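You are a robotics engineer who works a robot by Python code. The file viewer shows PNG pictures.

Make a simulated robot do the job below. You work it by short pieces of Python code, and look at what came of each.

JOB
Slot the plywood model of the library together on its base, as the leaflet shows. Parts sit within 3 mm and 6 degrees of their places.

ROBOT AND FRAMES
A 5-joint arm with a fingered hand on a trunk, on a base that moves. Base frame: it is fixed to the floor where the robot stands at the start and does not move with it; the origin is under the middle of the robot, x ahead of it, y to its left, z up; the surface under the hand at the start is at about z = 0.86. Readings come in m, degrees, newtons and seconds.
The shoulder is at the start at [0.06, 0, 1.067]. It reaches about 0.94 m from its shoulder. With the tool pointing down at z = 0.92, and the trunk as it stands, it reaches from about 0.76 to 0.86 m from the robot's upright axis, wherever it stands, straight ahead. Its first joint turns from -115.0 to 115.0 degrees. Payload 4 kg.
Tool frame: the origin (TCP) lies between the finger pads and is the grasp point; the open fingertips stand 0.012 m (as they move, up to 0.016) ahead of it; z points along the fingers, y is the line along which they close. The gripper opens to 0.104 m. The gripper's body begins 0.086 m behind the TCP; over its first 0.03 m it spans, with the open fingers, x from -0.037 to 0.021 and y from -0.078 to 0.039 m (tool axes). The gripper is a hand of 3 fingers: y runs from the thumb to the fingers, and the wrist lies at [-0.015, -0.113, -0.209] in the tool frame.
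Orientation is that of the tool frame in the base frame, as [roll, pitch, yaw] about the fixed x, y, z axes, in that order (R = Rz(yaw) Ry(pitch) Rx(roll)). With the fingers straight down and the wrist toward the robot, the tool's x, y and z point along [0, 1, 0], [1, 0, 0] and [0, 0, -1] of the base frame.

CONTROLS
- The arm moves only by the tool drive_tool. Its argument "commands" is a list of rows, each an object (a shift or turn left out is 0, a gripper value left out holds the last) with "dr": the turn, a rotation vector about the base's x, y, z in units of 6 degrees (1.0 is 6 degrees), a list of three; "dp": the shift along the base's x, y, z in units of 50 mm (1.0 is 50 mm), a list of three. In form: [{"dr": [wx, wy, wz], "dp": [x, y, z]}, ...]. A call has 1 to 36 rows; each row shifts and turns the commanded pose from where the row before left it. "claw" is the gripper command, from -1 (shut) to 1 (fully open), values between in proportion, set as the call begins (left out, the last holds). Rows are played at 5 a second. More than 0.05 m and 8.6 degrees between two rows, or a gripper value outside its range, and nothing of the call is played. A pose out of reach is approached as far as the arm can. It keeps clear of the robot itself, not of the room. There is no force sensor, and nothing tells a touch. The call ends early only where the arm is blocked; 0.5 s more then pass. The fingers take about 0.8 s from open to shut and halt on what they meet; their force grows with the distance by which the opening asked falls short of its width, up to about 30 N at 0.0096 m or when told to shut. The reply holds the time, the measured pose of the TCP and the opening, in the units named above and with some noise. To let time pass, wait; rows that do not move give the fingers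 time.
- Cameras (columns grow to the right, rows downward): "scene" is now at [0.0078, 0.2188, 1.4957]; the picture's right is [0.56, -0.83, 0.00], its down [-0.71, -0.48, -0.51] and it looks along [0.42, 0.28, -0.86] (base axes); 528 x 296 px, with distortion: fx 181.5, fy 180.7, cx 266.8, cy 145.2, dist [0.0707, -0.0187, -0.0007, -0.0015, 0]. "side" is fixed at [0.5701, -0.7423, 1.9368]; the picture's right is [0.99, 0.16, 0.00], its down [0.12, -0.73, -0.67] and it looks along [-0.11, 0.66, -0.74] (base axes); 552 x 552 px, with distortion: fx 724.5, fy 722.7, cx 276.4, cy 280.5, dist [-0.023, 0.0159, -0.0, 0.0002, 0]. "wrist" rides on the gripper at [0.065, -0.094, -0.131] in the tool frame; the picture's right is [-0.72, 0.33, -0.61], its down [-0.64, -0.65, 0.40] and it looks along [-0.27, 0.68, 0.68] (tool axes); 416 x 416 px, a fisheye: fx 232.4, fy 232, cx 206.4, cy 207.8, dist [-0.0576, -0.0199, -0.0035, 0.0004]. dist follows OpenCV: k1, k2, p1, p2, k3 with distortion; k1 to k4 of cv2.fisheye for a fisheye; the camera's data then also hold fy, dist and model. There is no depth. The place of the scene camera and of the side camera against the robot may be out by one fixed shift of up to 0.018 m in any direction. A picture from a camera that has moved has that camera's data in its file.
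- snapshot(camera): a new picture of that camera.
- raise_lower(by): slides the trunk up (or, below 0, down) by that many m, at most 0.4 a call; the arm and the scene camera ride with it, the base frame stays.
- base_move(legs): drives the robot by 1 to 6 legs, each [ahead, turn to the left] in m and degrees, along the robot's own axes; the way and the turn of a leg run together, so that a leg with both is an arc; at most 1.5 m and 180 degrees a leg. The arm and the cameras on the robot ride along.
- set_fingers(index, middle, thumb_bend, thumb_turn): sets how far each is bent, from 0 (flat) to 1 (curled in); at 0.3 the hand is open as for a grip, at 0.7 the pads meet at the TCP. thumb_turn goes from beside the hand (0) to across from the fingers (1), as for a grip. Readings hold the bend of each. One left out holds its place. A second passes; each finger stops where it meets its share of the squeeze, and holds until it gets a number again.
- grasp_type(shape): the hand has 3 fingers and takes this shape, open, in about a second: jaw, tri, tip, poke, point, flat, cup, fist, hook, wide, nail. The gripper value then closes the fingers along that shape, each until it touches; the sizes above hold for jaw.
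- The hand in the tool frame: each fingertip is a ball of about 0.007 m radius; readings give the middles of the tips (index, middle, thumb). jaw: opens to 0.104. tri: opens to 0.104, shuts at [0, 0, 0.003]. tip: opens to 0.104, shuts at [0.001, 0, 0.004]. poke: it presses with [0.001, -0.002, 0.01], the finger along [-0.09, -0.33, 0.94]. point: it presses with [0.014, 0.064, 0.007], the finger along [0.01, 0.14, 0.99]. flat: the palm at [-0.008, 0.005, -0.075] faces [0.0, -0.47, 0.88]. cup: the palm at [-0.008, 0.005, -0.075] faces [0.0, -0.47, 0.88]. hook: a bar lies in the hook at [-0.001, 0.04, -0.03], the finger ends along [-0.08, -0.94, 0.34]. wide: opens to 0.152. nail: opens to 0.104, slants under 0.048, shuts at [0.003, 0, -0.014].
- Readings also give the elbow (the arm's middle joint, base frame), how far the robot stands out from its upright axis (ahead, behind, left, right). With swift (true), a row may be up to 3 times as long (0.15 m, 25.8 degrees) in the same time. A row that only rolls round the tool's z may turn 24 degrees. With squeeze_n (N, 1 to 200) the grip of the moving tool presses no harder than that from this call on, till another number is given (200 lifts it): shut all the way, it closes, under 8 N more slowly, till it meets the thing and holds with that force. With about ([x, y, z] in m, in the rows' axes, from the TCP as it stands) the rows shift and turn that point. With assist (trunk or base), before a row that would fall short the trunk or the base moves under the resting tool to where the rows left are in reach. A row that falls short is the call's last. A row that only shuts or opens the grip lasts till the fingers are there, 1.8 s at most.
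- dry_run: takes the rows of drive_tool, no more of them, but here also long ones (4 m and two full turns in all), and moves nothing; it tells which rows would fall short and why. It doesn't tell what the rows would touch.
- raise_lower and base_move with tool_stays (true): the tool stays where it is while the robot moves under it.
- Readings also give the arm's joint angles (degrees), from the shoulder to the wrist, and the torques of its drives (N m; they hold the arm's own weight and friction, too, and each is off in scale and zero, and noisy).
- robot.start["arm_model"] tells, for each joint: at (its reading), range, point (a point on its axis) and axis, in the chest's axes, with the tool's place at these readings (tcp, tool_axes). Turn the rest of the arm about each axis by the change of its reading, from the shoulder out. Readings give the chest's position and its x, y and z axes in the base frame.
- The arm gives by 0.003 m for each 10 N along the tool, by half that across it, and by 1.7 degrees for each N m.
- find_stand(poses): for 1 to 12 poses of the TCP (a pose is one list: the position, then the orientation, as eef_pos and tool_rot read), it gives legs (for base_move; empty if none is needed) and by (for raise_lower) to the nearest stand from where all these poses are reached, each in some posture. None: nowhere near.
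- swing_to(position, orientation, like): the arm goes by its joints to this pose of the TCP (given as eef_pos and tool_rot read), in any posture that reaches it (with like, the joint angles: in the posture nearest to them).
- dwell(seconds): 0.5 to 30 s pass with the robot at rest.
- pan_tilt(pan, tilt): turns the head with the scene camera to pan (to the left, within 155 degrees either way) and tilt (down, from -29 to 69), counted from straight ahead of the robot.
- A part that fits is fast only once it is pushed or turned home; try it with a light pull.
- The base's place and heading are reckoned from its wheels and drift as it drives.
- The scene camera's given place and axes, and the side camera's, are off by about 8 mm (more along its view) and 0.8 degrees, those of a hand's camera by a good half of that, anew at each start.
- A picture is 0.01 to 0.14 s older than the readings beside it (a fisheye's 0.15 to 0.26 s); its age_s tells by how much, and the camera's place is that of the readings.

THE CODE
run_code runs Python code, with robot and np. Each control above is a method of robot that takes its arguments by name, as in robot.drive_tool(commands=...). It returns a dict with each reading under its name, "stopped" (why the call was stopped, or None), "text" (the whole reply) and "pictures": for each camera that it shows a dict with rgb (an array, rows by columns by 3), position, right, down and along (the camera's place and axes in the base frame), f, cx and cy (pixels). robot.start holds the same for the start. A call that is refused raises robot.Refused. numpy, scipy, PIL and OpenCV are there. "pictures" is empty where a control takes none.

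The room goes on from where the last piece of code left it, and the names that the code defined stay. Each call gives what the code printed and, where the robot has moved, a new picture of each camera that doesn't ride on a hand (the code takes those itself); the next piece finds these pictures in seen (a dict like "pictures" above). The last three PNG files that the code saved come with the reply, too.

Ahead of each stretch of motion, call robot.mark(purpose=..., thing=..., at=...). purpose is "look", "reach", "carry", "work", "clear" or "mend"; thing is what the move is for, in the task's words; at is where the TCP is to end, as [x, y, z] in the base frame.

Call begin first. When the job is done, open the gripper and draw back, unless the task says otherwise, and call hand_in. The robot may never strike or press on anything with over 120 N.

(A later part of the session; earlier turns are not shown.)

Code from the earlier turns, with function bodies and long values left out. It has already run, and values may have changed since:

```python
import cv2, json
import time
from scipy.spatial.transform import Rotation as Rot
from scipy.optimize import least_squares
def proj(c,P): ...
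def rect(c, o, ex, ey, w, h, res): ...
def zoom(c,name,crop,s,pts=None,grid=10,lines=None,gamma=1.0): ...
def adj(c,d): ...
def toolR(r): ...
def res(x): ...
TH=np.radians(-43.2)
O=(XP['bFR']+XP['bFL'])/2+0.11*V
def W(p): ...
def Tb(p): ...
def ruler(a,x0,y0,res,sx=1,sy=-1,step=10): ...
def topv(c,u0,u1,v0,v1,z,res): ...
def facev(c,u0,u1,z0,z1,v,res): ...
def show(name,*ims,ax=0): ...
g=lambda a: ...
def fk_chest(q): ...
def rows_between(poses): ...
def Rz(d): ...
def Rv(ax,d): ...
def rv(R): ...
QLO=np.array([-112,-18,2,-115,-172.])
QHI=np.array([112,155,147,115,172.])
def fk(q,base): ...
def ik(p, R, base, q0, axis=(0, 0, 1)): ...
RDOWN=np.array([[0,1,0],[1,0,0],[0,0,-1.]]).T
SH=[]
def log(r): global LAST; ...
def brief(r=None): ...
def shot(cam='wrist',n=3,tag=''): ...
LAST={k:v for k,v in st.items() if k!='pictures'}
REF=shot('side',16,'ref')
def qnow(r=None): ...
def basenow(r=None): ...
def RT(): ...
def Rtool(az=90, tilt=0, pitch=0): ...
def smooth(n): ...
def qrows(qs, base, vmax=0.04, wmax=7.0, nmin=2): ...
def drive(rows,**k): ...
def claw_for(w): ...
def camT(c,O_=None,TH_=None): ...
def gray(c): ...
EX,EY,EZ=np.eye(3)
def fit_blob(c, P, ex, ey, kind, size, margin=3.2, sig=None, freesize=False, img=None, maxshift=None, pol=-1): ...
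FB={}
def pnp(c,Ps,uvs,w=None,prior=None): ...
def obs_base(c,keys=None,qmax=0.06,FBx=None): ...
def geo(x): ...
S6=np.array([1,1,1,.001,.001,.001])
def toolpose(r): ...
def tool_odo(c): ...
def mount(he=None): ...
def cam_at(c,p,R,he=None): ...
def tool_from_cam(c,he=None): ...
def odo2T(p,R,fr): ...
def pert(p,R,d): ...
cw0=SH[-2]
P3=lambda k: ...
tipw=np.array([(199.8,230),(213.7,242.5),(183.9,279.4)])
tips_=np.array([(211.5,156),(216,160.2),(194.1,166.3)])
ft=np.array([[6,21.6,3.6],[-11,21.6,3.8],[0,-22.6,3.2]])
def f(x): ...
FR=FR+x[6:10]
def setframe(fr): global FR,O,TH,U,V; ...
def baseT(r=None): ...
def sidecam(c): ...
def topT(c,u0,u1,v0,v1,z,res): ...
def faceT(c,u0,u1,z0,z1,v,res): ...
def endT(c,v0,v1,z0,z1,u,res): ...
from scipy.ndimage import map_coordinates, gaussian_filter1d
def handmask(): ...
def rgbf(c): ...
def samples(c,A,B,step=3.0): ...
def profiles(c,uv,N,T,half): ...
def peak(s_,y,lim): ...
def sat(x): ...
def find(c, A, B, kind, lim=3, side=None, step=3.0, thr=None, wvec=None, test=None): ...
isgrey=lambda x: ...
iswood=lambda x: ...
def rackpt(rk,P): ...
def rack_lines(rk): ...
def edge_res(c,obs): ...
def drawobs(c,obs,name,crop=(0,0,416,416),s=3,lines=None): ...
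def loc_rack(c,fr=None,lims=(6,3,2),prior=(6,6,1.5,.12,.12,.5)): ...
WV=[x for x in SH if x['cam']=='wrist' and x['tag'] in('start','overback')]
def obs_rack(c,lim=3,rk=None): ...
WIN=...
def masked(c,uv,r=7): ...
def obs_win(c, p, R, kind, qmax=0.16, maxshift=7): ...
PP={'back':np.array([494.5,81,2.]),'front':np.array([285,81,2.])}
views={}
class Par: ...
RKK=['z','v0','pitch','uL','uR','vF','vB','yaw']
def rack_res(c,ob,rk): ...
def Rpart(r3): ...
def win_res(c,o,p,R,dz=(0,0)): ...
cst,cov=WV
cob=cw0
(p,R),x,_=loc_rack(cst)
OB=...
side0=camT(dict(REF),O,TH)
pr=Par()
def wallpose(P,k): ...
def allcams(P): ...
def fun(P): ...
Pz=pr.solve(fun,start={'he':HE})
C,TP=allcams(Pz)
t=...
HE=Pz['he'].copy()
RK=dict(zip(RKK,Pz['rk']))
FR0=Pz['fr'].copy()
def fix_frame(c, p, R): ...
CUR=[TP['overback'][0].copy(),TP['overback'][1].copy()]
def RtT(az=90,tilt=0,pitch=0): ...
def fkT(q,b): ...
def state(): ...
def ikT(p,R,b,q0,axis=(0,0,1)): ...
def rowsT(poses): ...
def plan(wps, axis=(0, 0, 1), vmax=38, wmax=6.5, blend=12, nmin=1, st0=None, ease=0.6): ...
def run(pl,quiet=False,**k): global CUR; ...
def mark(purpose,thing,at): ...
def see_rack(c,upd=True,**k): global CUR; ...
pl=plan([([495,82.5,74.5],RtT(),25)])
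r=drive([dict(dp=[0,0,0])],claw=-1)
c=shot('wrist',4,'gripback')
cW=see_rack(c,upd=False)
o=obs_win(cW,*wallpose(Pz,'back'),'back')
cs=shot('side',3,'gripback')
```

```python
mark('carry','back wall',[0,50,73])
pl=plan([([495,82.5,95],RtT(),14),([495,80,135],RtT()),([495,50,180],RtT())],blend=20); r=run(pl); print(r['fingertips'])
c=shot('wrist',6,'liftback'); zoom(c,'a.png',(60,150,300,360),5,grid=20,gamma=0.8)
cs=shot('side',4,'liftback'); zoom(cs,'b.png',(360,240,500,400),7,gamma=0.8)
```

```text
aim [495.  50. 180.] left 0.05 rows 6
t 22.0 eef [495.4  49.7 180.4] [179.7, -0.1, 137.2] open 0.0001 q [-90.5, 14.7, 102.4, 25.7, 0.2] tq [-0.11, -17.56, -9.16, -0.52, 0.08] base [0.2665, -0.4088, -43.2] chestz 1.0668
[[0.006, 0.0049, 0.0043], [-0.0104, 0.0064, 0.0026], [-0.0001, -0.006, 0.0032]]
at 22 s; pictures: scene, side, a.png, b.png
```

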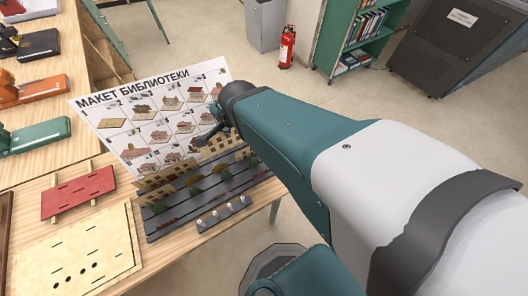

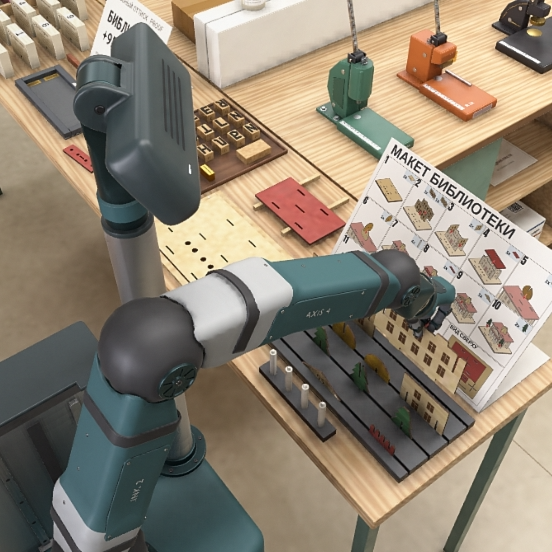

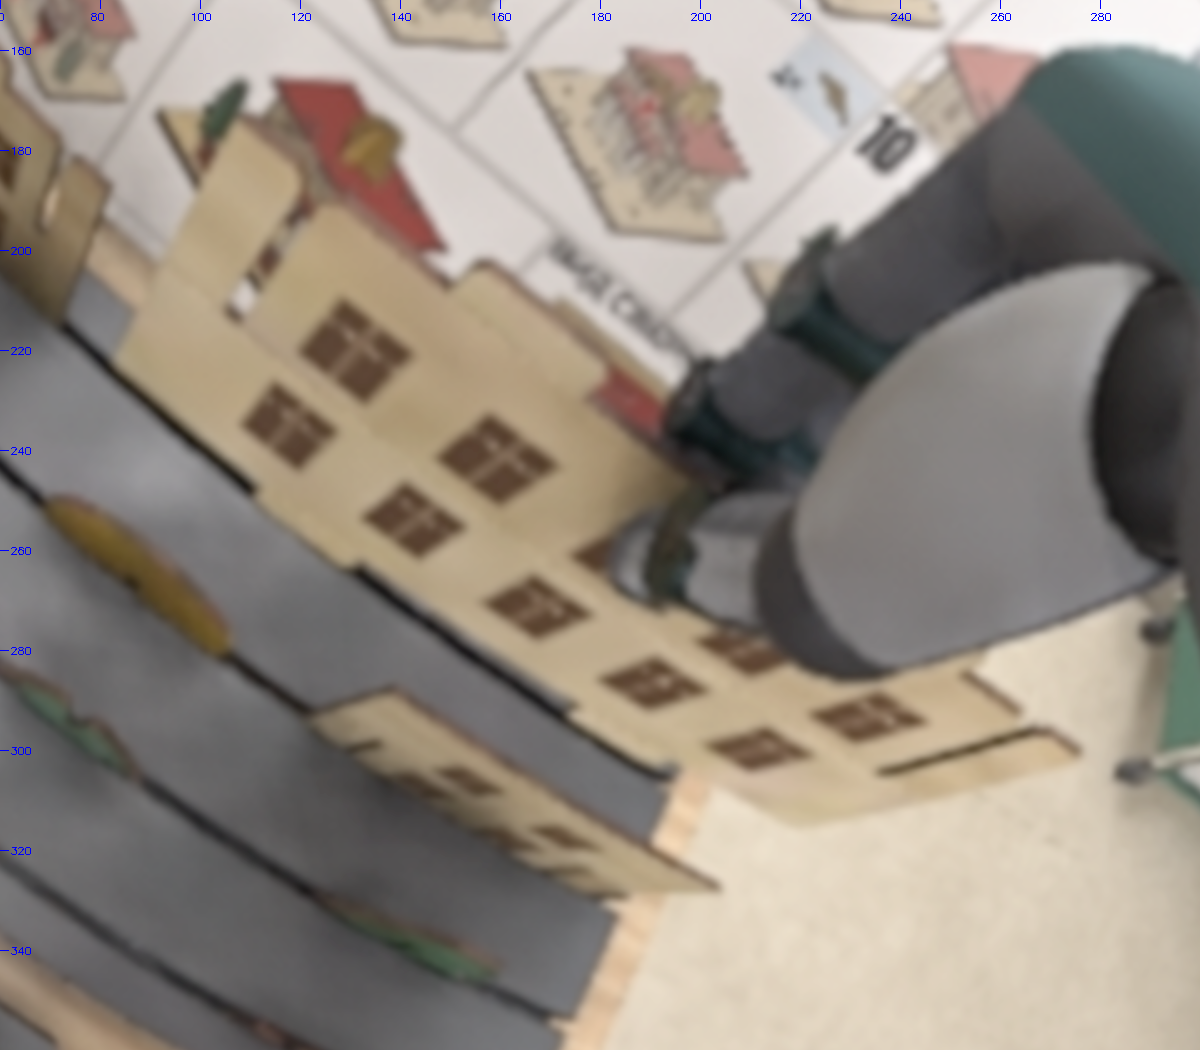

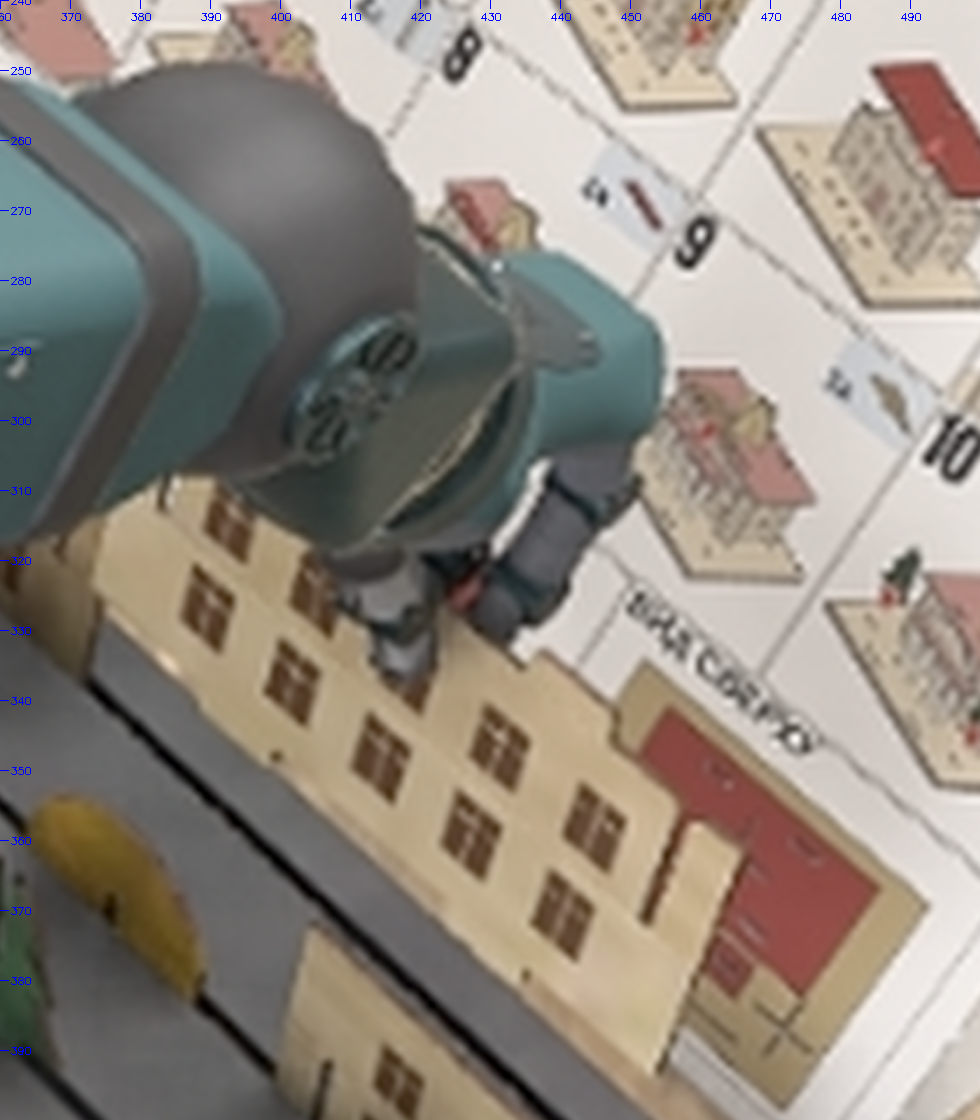

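```python
def mask_shut():
    m=np.zeros((416,416),np.uint8)
    cv2.fillPoly(m,[np.array([(416,190),(395,205),(340,178),(285,156),(266,158),(258,172),(226,194),(212,210),(196,222),(191,234),(196,246),(183,256),(181,264),(187,272),(196,274),(212,280),(222,287),(238,288),(262,281),(296,266),(300,292),(318,318),(340,334),(344,366),(370,386),(416,386)],np.int32)],1)
    Y,X=np.mgrid[:416,:416]; m[np.hypot(X-206.4,Y-207.8)>226]=1
    return m>0
HMS=mask_shut()
def camTool(c): return cam_at(c,np.zeros(3),np.eye(3))
def fit_wall(c,p,R,kind,prior=(5,5,5,5,5,5),its=3,qmax=0.2,verbose=True):
    x=np.zeros(6)
    for it in range(its):
        o=obs_win(c,*pert(p,R,x),kind,qmax=qmax,maxshift=8)
        s_=least_squares(lambda x:np.r_[win_res(c,o,*pert(p,R,x)),x/prior],x,loss='soft_l1'); x=s_.x
    sd=np.sqrt(np.diag(np.linalg.inv(s_.jac.T@s_.jac)))
    if verbose: print('windows',list(o),'rms px %.2f'%(win_res(c,o,*pert(p,R,x)).std()*0.25),'sd',np.round(sd,2))
    return pert(p,R,x),o
c=SH[-2]; c['mask']=HMS; cT=camTool(c)
R0=RtT().T
(pw,Rw),o=fit_wall(cT,np.array([0,-1.5,74.5]),R0,'back'); print(np.round(pw,2),np.round(rv(R0.T@Rw),2))
def partview(c,p,R,x0,x1,z0,z1,res,y=None):
    if y is None: y=1.5*np.sign((np.asarray(c['position'])-p)@R[:,1])
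    return ruler(rect(c,p+R@[x0,y,z1],R[:,0],-R[:,2],x1-x0,z1-z0,res),x0,z1,res)
cW=see_rack(c)
pT,RTt=CUR[0]+CUR[1]@pw,CUR[1]@Rw; print(pT,rv(RTt))
cS=sidecam(SH[-1]); o=obs_win(cS,pT,RTt,'back',qmax=0.3); print({i:np.round(v['d'],1).tolist() for i,v in o.items()})
show('a.png',partview(cT,pw,Rw,-100,100,-20,100,0.16))
show('b.png',partview(cS,pT,RTt,-100,100,-20,100,0.16))
```

```text
windows [0, 1, 2, 3, 4, 6, 8] rms px 0.05 sd [0.34 0.38 0.66 0.47 0.31 0.24]
[-1.04 -5.54 74.2 ] [-4.29 -0.38  1.42]
seen [496.9  49.9 176.3] turn [ 0.32  0.1  -0.14] corr [ 1.48  0.07 -2.84  0.07 -0.05 -0.27] n [('g0', 25), ('g1', 37), ('g2', 16), ('g3', 4), ('F', 56), ('B', 5), ('R0', 6), ('R1', 6), ('R2', 3)]
[497.76778369  44.76452304 102.06489722] [-3.97349431 -0.28243745  1.28161592]
{0: [-2.9, 2.2], 2: [-3.0, 2.1], 4: [-2.6, 2.4], 6: [-2.5, 2.6], 7: [-2.4, 2.9], 8: [-2.4, 2.6], 9: [-2.2, 3.1]}
at 22 s; pictures: a.png, b.png
```

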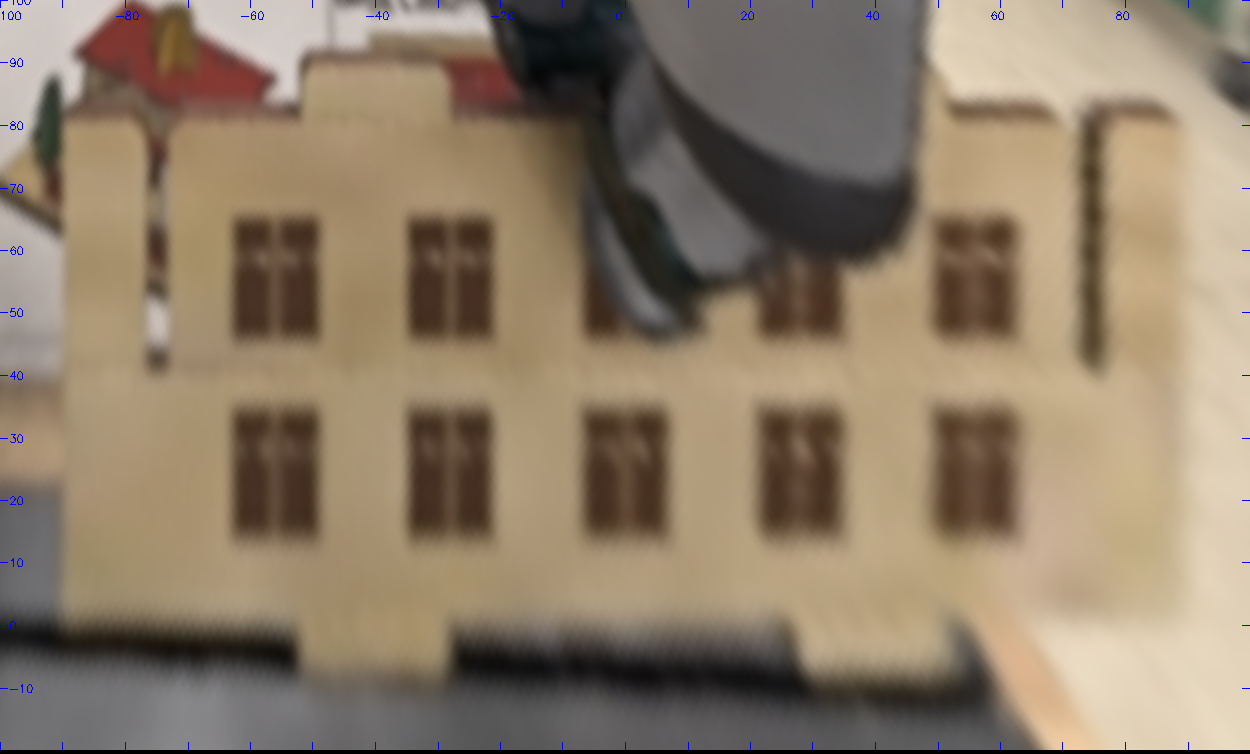

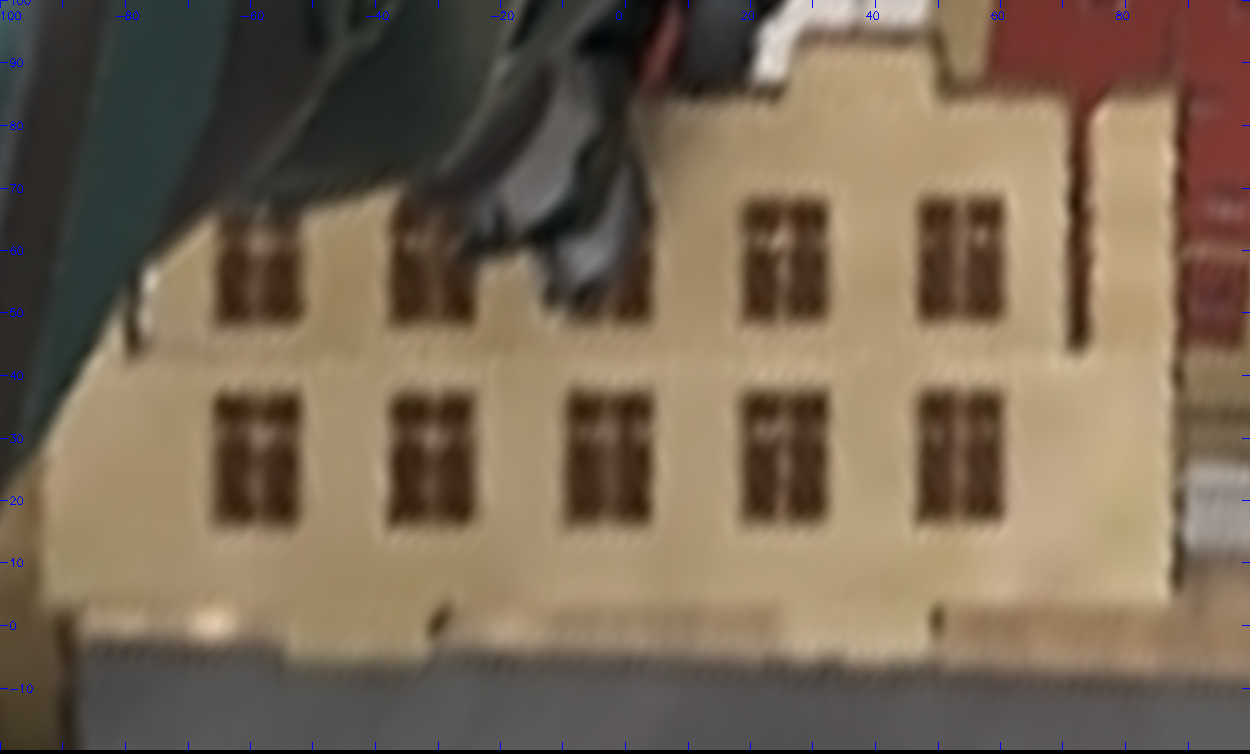

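```python
for k in WIN: WIN[k]=[(x,23.8 if z<30 else 54.8) for x,z in WIN[k]]
HELD=dict(kind='back',p=pw+Rw@[0,0,0.7],R=Rw,box=(-90,90,-9,90))
def heldmask(c,held=None,grow=3):
    held=held or HELD; x0,x1,z0,z1=held['box']; t=np.linspace(0,1,12)[:,None]
    cs=[np.array(a,float) for a in((x0,0,z0),(x1,0,z0),(x1,0,z1),(x0,0,z1),(x0,0,z0))]
    q=np.vstack([a+(b-a)*t for a,b in zip(cs[:-1],cs[1:])]); uv=proj(camTool(c),held['p']+q@held['R'].T)
    m=np.zeros((416,416),np.uint8); cv2.fillPoly(m,[np.round(uv).astype(np.int32)],1)
    if grow>0: m=cv2.dilate(m,cv2.getStructuringElement(cv2.MORPH_ELLIPSE,(2*grow+1,2*grow+1)))
    return (m>0)|HMS
setframe(FR); fix_frame(SH[-5] if False else [x for x in SH if x['tag']=='aboveback'][0],*[x for x in SH if x['tag']=='aboveback'][0]['pose']); FR[2]=FR0[2]; setframe(FR)
c['mask']=heldmask(c,grow=5); cW=see_rack(c); print(FR)
def tool_for(pp,Rp,held=None):
    held=held or HELD; R=Rp@held['R'].T; return np.asarray(pp,float)-R@held['p'],R
def stand_for(p,R,heading=None,qg=(-90,25,105,15,0)):
    # straight drive (mm), then a turn on the spot to heading, that gives the pose with no turn left over
    from scipy.optimize import brentq
    q,b=state(); h=np.radians(b[2]); h1=b[2] if heading is None else heading
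    a=R@np.array([0,0.6018,0.7987]); n=np.array([-a[1],a[0],0]); w=np.asarray(p)+R@[-15.1,-113.5,-209.3]
    s0=np.array([b[0]+60*np.cos(np.radians(h1)),b[1]+60*np.sin(np.radians(h1)),0]); e=np.array([np.cos(h),np.sin(h),0])
    d=((w-s0)@n)/(e@n); b1=np.array([b[0]+d*e[0],b[1]+d*e[1],h1,b[3]])
    az=np.degrees(np.arctan2(a[1],a[0])); qg=np.array(qg,float); qg[0]=-((az-h1+180)%360-180)
    best=None
    for q7 in(0,60,-60):
        qg[4]=q7; o=ikT(p,R,b1,qg)
        if best is None or abs(o[1])+o[2]<abs(best[1])+best[2]: best=o
    return d,best[0],best[1],b1
p,R=tool_for([0,50,0],np.eye(3)); print(p,rv(R@RtT().T)); d,q,l,b1=stand_for(p,R); print(d,q,l,b1)
def move_base(legs,**k):
    global CUR
    q,b=state(); r0=LAST
    r=log(robot.base_move(legs=[[round(float(a),4),round(float(t),2)] for a,t in legs],**k))
    R=Rz(-FR[3])@toolR(r); CUR=[Tb(r['eef_pos'])*1000,R]; brief(); return r
r=move_base([[d/1000,0]])
c=shot('wrist',4,'arrive'); c['mask']=heldmask(c); zoom(c,'a.png',(30,150,300,416),4,grid=20,gamma=1)
```

```text
seen [497.   50.  175.9] turn [ 0.3   0.08 -0.15] corr [ 1.65  0.14 -3.21  0.05 -0.07 -0.27] n [('g0', 25), ('g1', 37), ('g2', 16), ('F', 56), ('B', 3), ('R0', 6), ('R1', 6), ('R2', 3)]
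[284.05282149 280.44552687 869.8469501  -42.64983126]
[-0.47529986 49.99319364 73.70809016] [ 4.29131675  0.3823186  -1.42340168]
-505.9205853725845 [-89.61530394  21.28442733 113.52062025   3.91837159   0.66369183] -0.008046523346490692 [ -53.95984311 -514.39256419   -0.52982786  194.39874136]
t 25.2 eef [-10.5  53.2 178.4] [179.9, -0.1, 137.1] open 0.0001 q [-90.6, 14.8, 102.2, 25.9, 0.3] tq [0.26, -17.36, -8.7, -0.6, 0.08] base [-0.1068, -0.0621, -43.5] chestz 1.0661
at 25 s; pictures: scene, side, a.png
```

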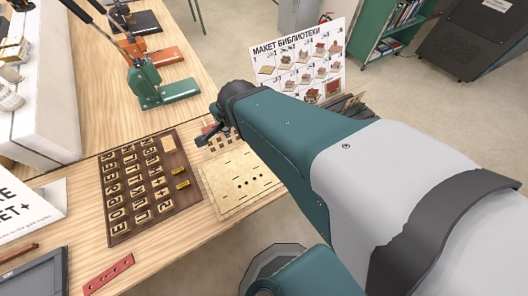

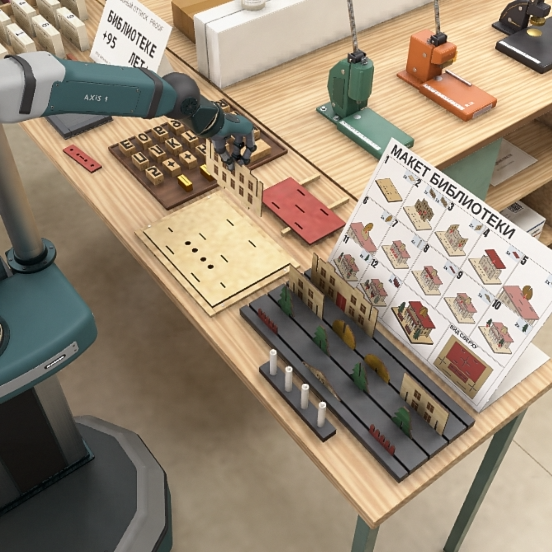

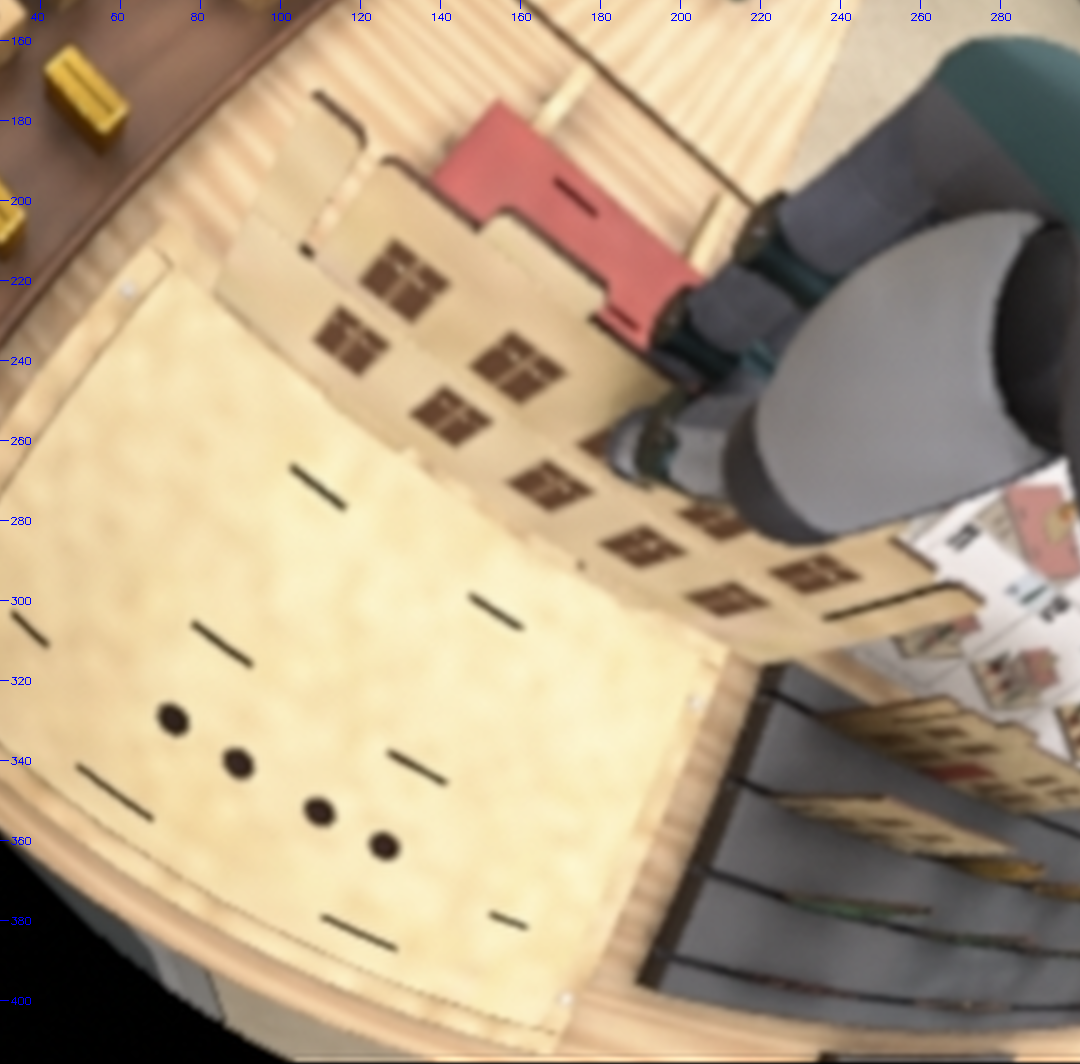

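```python
USED=set()
def feat_ok(c,k,F):
    p,kind,sz=F[k]; P=np.r_[p,0.][:3]
    return not any(masked(c,proj(c,P+[a*sz[0]/2,0,0]),2) for a in(-1,0,1))
def obs_feats(c,F,qmax=0.05,maxshift=4):
    return obs_base(c,[k for k in F if k not in USED and feat_ok(c,k,F)] or ['none'],qmax,F)
def coarse(c,p,R,F,rng=14):
    G=cv2.GaussianBlur(gray(c),(0,0),1.0); D=G-cv2.GaussianBlur(G,(0,0),4); P=[]
    cW=cam_at(c,p,R)
    for k,(pp,kind,sz) in F.items():
        if k in USED or not feat_ok(cW,k,F): continue
        P+= [np.r_[pp,0.][:3]+[a*sz[0]*0.35,0,0] for a in((-1,0,1) if kind=='rect' else (-.3,.3))]
    P=np.array(P); d=np.array([(a,b,0) for a in np.arange(-rng,rng+1) for b in np.arange(-rng,rng+1)],float)
    uv=proj(cW,P[None]-d[:,None]); sc=map_coordinates(D,[uv[...,1],uv[...,0]],order=1).sum(1)
    return d[np.argmin(sc)]
def feat_res(c,o,F): return ((proj(c,[np.r_[F[k][0],0.][:3] for k in o])-[v['uv'] for v in o.values()])/0.12).ravel() if o else np.zeros(0)
def see_base(c,upd=True,F=None,prior=(6,6,1.0,.1,.1,.5),rng=12,extra=None,verbose=True):
    global CUR
    F=F or FB; p0,R0=odo2T(*tool_odo(c),FR); x=np.zeros(6)
    if rng: x[:3]=coarse(c,p0,R0,F,rng)
    for it in range(2):
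        cW=cam_at(c,*pert(p0,R0,x)); o=obs_feats(cW,F,qmax=0.06); ex=extra(cW) if extra else None
        def f(x):
            cW=cam_at(c,*pert(p0,R0,x)); return np.r_[feat_res(cW,o,F),x/prior,ex(cW) if ex else []]
        s_=least_squares(f,x,loss='soft_l1'); x=s_.x
    p,R=pert(p0,R0,x); cW=cam_at(c,p,R); c['pose']=(p,R); c['ob']=o
    if verbose: print('seen',np.round(p,2),'turn',np.round(rv(R@RtT().T),2),'corr',np.round(x,2),'n',len(o),'rms px %.2f'%(feat_res(cW,o,F).std()*0.12 if o else -1))
    if upd: fix_frame(c,p,R); CUR=[p.copy(),R.copy()]
    return cW
def held_T(held=None):
    held=held or HELD; return CUR[0]+CUR[1]@held['p'],CUR[1]@held['R']
def refit_wall(c,**k):
    c2=camTool(c); c2['mask']=HMS
    (p,R),o=fit_wall(c2,HELD['p'],HELD['R'],HELD['kind'],**k); print('in hand',np.round(p,2),'moved',np.round(p-HELD['p'],2),np.round(rv(HELD['R'].T@R),2)); HELD.update(p=p,R=R); return o
refit_wall(c); c['mask']=heldmask(c)
cW=see_base(c,prior=(8,8,5,.3,.3,1)); print(list(c['ob']))
pT,RTt=held_T(); print('part',np.round(pT,2),np.round(rv(RTt),2))
cs=shot('side',4,'arrive'); cS=sidecam(cs); o=obs_win(cS,pT,RTt,'back',qmax=0.3); print({i:np.round(v['d'],1).tolist() for i,v in o.items()})
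p,R=tool_for([0,50,0],np.eye(3)); print(stand_for(p,R))
```

```text
windows [0, 1, 2, 3, 4, 6, 8] rms px 0.05 sd [0.34 0.37 0.66 0.46 0.32 0.23]
in hand [-1.04 -5.5  73.49] moved [-0.01 -0.01 -0.  ] [-0.04 -0.01  0.03]
seen [-11.7   48.12 180.2 ] turn [ 0.17 -0.02  0.19] corr [-1.1  -4.69  1.33  0.05 -0.08  0.45] n 12 rms px 0.06
['backL', 'frontL', 'hiL', 'hoL', 'treeL', 'fenceL', 'backR', 'frontR', 'hiR', 'hoR', 'treeR', 'fenceR']
part [-10.61  42.85 106.69] [-4.16 -0.41  1.65]
{0: [0.1, 0.6], 2: [-0.1, 0.6], 4: [-0.3, 0.7], 6: [0.1, 0.3], 7: [-0.1, 0.7], 8: [0.1, 0.5], 9: [-0.1, 0.6]}
(np.float64(0.46783324539647364), array([-89.45035343,  22.47128184, 112.31206686,   3.90076088,
         0.67484804]), np.float64(-0.007923293258920357), array([-5.42665819e+01, -5.21041692e+02, -3.85886862e-01,  1.97538328e+02]))
at 25 s; pictures: none, as the robot has not moved
```

```python
p,R=tool_for([0,50,11.5],np.eye(3)); p1=p+[0,0,35]
pl=plan([(p1,R),(p,R,20)]); r=run(pl)
def look_wall(tag,target,n=5,side=True,**k):
    c=shot('wrist',n,tag); refit_wall(c); c['mask']=heldmask(c,grow=1)
    cW=see_base(c,rng=0,prior=(2,2,2,.2,.2,.4),**k); pT,RTt=held_T(); print('part off',np.round(pT-target,2),np.round(rv(RTt),2),list(c['ob']))
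    if side:
        cs=shot('side',4,tag); cS=sidecam(cs); o=obs_win(cS,pT,RTt,HELD['kind'],qmax=0.3); print('side',np.round(np.median([v['d'] for v in o.values()],0),2) if o else None,len(o))
    return c,cW
c,cW=look_wall('hover',np.array([0,50,0]))
zoom(c,'a.png',(80,200,250,340),7,grid=20)
```

```text
aim [-0.5 50.  85.2] left -0.05 rows 5
t 26.6 eef [-0.7 49.9 85.2] [175.5, -0.7, 135.4] open 0.0001 q [-89.4, 21.3, 112.0, 5.2, 1.0] tq [-0.28, -19.47, -7.47, -0.62, 0.09] base [-0.1067, -0.0622, -43.5] chestz 1.0661
windows [0, 1, 2, 3, 4, 6, 8] rms px 0.05 sd [0.34 0.38 0.67 0.46 0.32 0.23]
in hand [-0.42 -5.45 73.53] moved [0.63 0.05 0.04] [0.04 0.17 0.74]
seen [-1.46 50.58 85.17] turn [ 4.53  0.62 -1.41] corr [-0.96  0.89  1.15  0.06  0.01  0.13] n 8 rms px 0.05
part off [-1.91  0.96 11.43] [0.25 0.4  0.79] ['frontL', 'hiL', 'hoL', 'treeL', 'frontR', 'hiR', 'hoR', 'treeR']
side [ 0.1  -0.01] 9
at 27 s; pictures: scene, side, a.png
```

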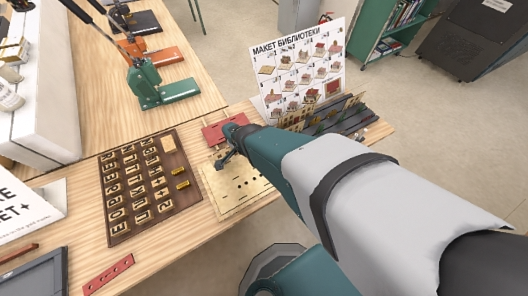

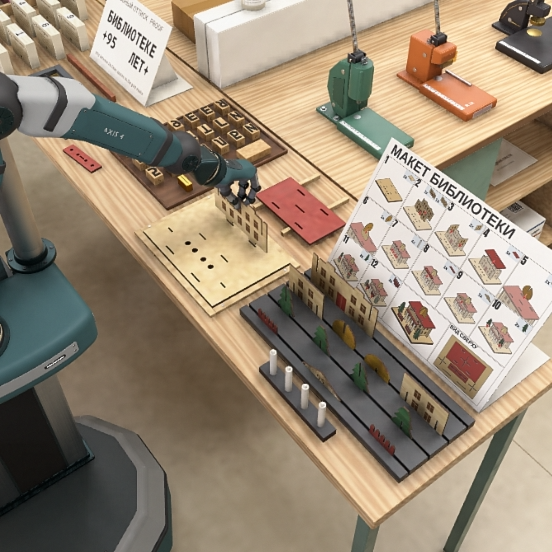

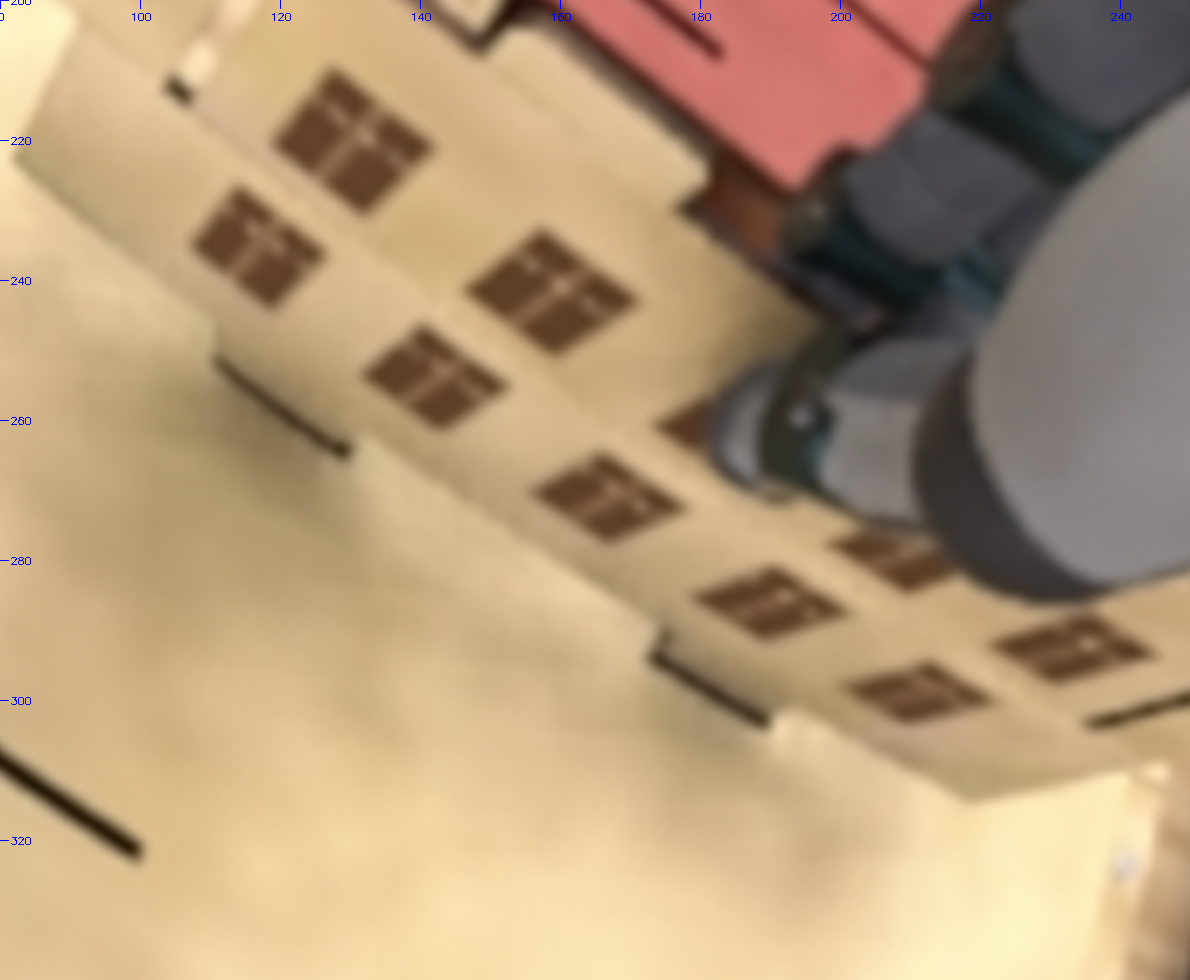

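```python
def aim_part(pp,Rp,axis,st0=None,held=None):
    # tool pose that puts the held part's origin at pp; what the joints cannot give is a turn about axis through that origin
    q,b=st0 or state(); tot=0
    for i in range(6):
        p,R=tool_for(pp,Rv(axis,tot)@Rp,held); q,d,e=ikT(p,R,b,q,axis); tot+=d
        if abs(d)<0.003: break
    p,R=tool_for(pp,Rv(axis,tot)@Rp,held); return p,R,tot
p,R,t_=aim_part([0,50,10],np.eye(3),EY); print(t_)
r=run(plan([(p,R,3)],axis=EY,nmin=2))
c,cW=look_wall('hover2',np.array([0,50,0]))
zoom(c,'a.png',(100,230,210,320),9,grid=20)
```

```text
0.8377171079039935
aim [ 1.  49.9 83.7] left 0.00 rows 2
t 27.4 eef [ 1.9 49.5 83.3] [176.0, -0.8, 134.7] open 0.0001 q [-89.1, 21.4, 112.0, 5.6, 1.3] tq [-0.32, -18.87, -7.51, -0.74, 0.11] base [-0.1067, -0.0622, -43.5] chestz 1.0661
windows [0, 1, 2, 3, 4, 6, 8] rms px 0.04 sd [0.34 0.38 0.66 0.46 0.32 0.23]
in hand [-0.09 -5.57 73.43] moved [ 0.33 -0.12 -0.1 ] [-0.07  0.13  0.02]
seen [ 1.66 49.8  84.27] turn [ 4.04  0.73 -1.99] corr [-0.91 -0.15  1.74  0.01 -0.03  0.07] n 8 rms px 0.04
part off [ 0.71 -0.57 10.63] [-0.31  0.66  0.23] ['frontL', 'hiL', 'hoL', 'treeL', 'frontR', 'hiR', 'hoR', 'treeR']
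side [ 0.11 -0.58] 8
at 27 s; pictures: scene, side, a.png
```

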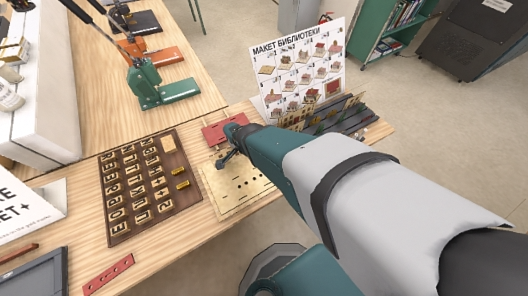

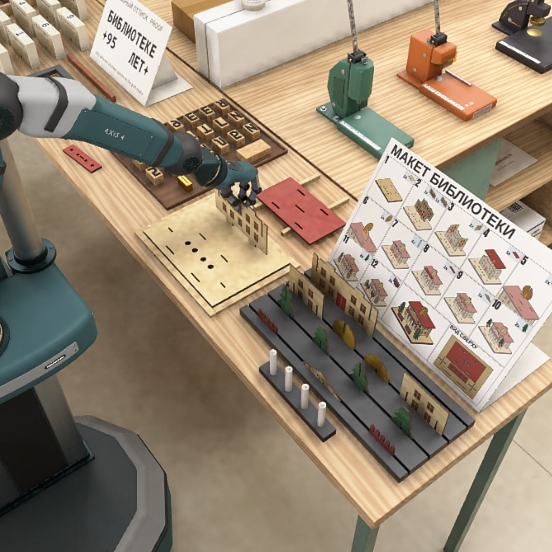

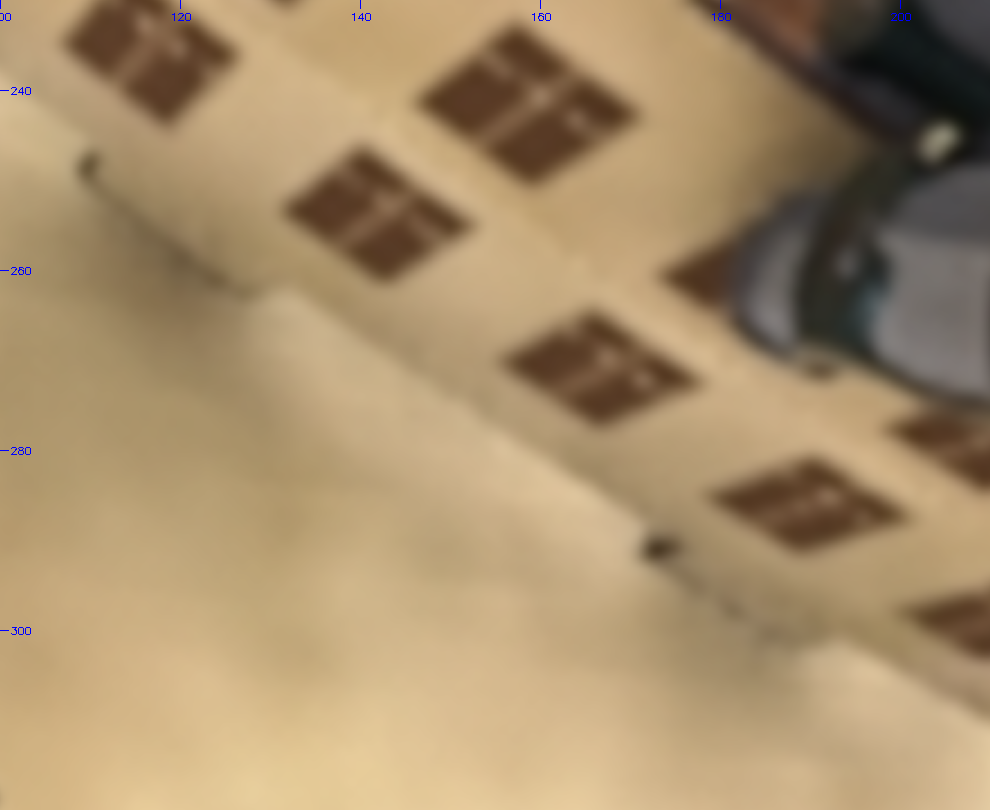

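```python
def nudge(d,dr=None,n=1,hold=0,**k):
    # shift the tool (mm, table frame) with the five joints' own small turn about the upright
    R=CUR[1] if dr is None else Rot.from_rotvec(np.radians(dr)).as_matrix()@CUR[1]
    pl=plan([(CUR[0]+np.asarray(d,float),R,50)],nmin=n,ease=0); pl['rows']+=[dict(dp=[0,0,0])]*hold
    return run(pl,**k)
p=CUR[0]
pl=plan([(p+[-0.6,0.5,-1.2],None,1.5),(p+[-0.6,0.5,-4.6],None,1.5)],blend=0,ease=0); r=run(pl)
c,cW=look_wall('in1',np.array([0,50,0]))
zoom(c,'a.png',(100,230,210,320),9,grid=20)
```

```text
aim [ 1.1 50.3 79.7] left 0.06 rows 4
t 28.4 eef [-0.  51.3 78.5] [176.0, -0.9, 134.8] open 0.0001 q [-89.2, 21.9, 112.0, 5.0, 1.4] tq [-0.22, -18.26, -6.92, -0.75, 0.08] base [-0.1067, -0.0622, -43.5] chestz 1.0661
windows [0, 1, 2, 3, 4, 6, 8] rms px 0.04 sd [0.34 0.37 0.66 0.46 0.32 0.23]
in hand [-0.19 -5.79 73.41] moved [-0.1  -0.22 -0.02] [-0.21 -0.1  -0.15]
seen [ 0.76 50.8  80.35] turn [ 4.07  0.83 -1.91] corr [ 0.76  0.49  1.86  0.01  0.01 -0.  ] n 8 rms px 0.05
part off [-0.21  0.25  6.72] [-0.49  0.66  0.16] ['frontL', 'hiL', 'hoL', 'treeL', 'frontR', 'hiR', 'hoR', 'treeR']
side [-0.05 -1.02] 7
at 28 s; pictures: scene, side, a.png
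```

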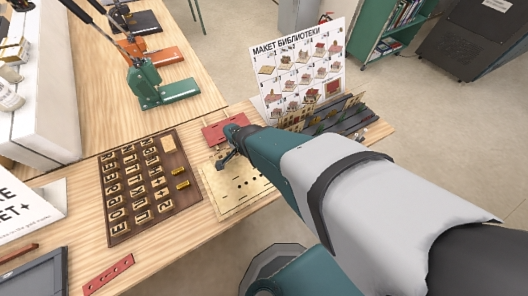

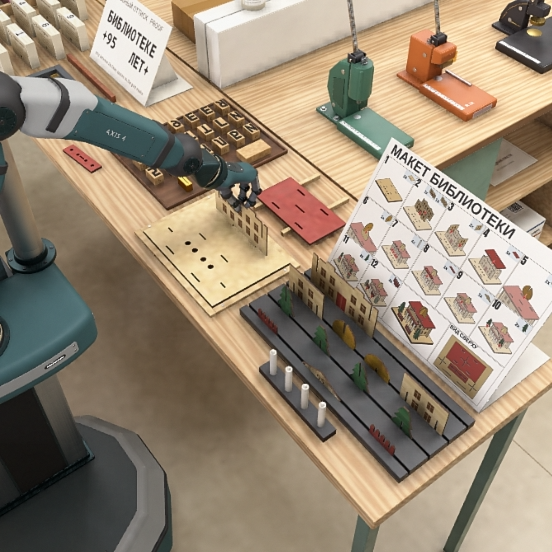

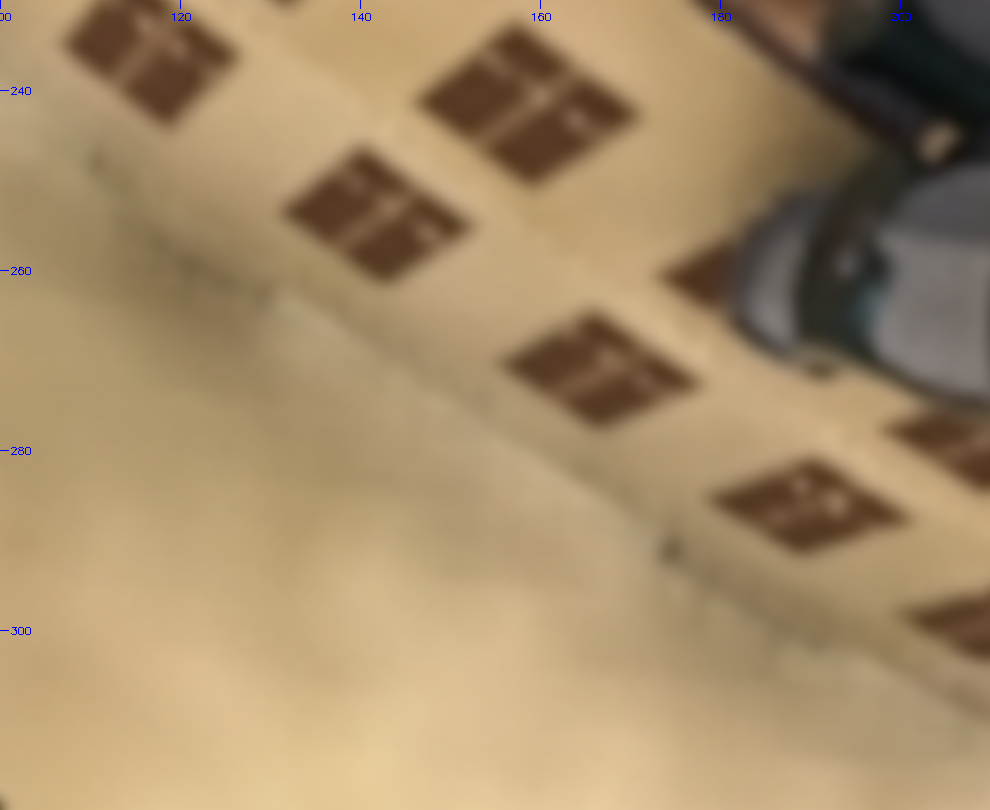

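```python
mark('work','back wall',[0.7,50.7,72])
p=CUR[0]
r=run(plan([(p+[0,-0.1,-4.5],None,1.5)],ease=0))
c,cW=look_wall('in2',np.array([0,50,0]))
zoom(c,'a.png',(100,230,210,320),9,grid=20)
```

```text
aim [ 0.8 50.7 75.9] left -0.00 rows 4
t 29.6 eef [ 0.2 50.5 75.6] [176.0, -0.9, 134.8] open 0.0001 q [-89.2, 22.5, 112.0, 4.5, 1.3] tq [0.06, -19.0, -7.71, -0.72, 0.02] base [-0.1067, -0.0622, -43.5] chestz 1.0661
windows [0, 1, 2, 3, 4, 6, 8] rms px 0.04 sd [0.33 0.37 0.66 0.46 0.32 0.23]
in hand [-0.49 -5.73 73.54] moved [-0.29  0.06  0.12] [-0.03 -0.24 -0.04]
seen [ 0.51 50.86 75.53] turn [ 4.01  0.83 -1.91] corr [-0.   -0.53  0.47 -0.01 -0.    0.04] n 8 rms px 0.03
part off [-0.18  0.3   1.77] [-0.58  0.43  0.13] ['frontL', 'hiL', 'hoL', 'treeL', 'frontR', 'hiR', 'hoR', 'treeR']
side [-0.07 -0.68] 8
at 30 s; pictures: scene, side, a.png
```

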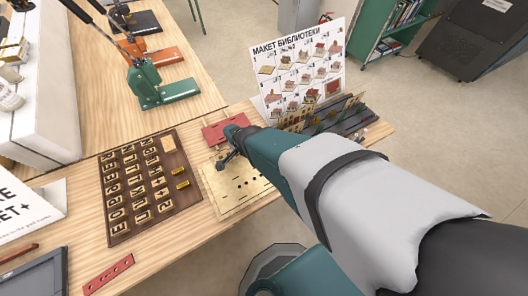

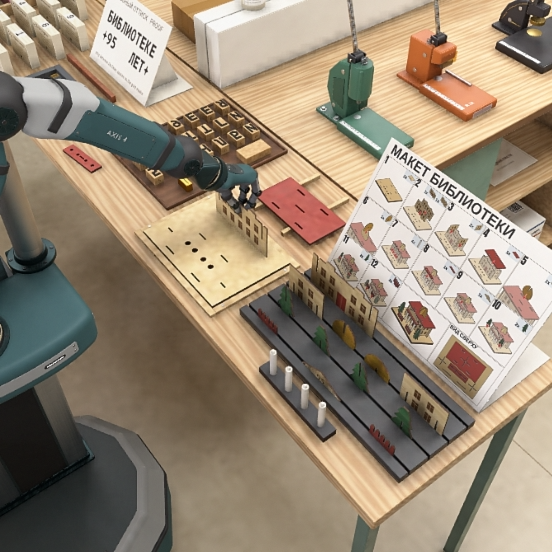

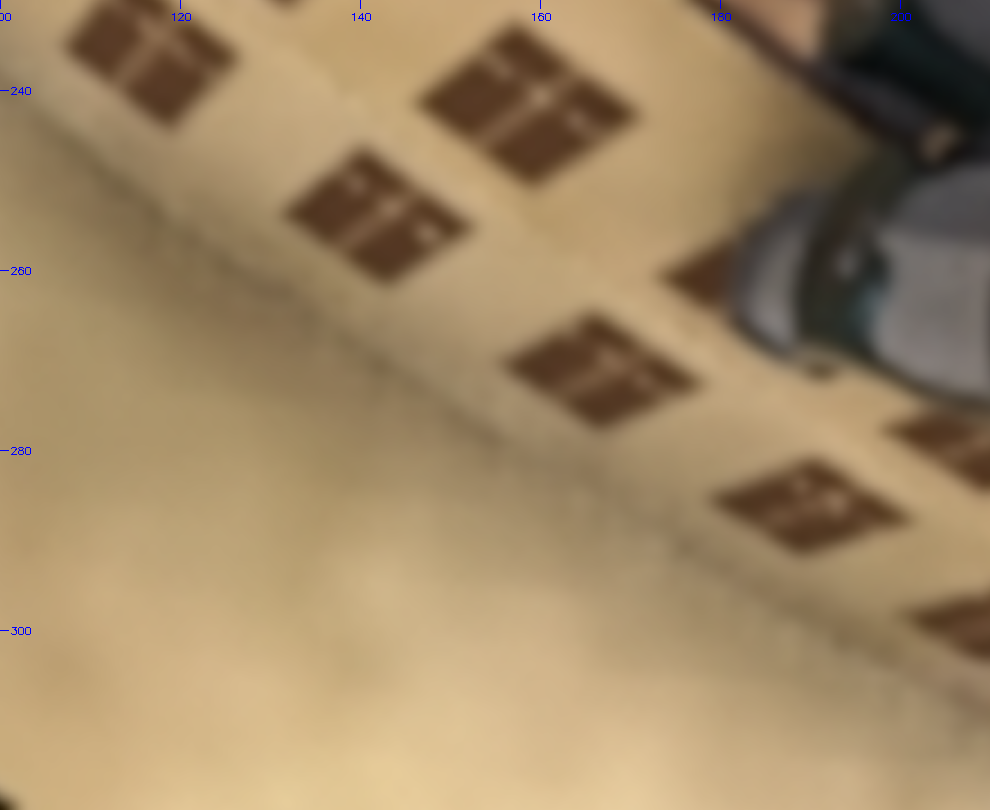

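```python
p=CUR[0]
r=run(plan([(p+[0,0,-4.5],None,1.5)],ease=0))
c,cW=look_wall('in3',np.array([0,50,0]))
```

```text
aim [ 0.5 50.9 71. ] left 0.00 rows 3
t 30.4 eef [ 0.2 49.8 75.2] [175.7, -0.9, 134.9] open 0.0001 q [-89.2, 22.6, 112.1, 4.1, 1.3] tq [0.52, -14.0, -4.88, 0.14, 0.0] base [-0.1067, -0.0622, -43.5] chestz 1.0659
windows [0, 1, 2, 3, 4, 6, 8] rms px 0.04 sd [0.33 0.37 0.65 0.46 0.32 0.23]
in hand [-1.09 -5.42 73.3 ] moved [-0.61  0.3  -0.24] [ 0.24 -0.53 -0.08]
seen [ 0.47 50.33 74.6 ] turn [ 4.26  0.84 -1.9 ] corr [-0.13  0.06  0.26 -0.02  0.05 -0.05] n 8 rms px 0.04
part off [0.4  0.35 1.09] [-0.1  -0.1   0.06] ['frontL', 'hiL', 'hoL', 'treeL', 'frontR', 'hiR', 'hoR', 'treeR']
side [ 0.13 -0.21] 7
at 30 s; pictures: scene, side
```

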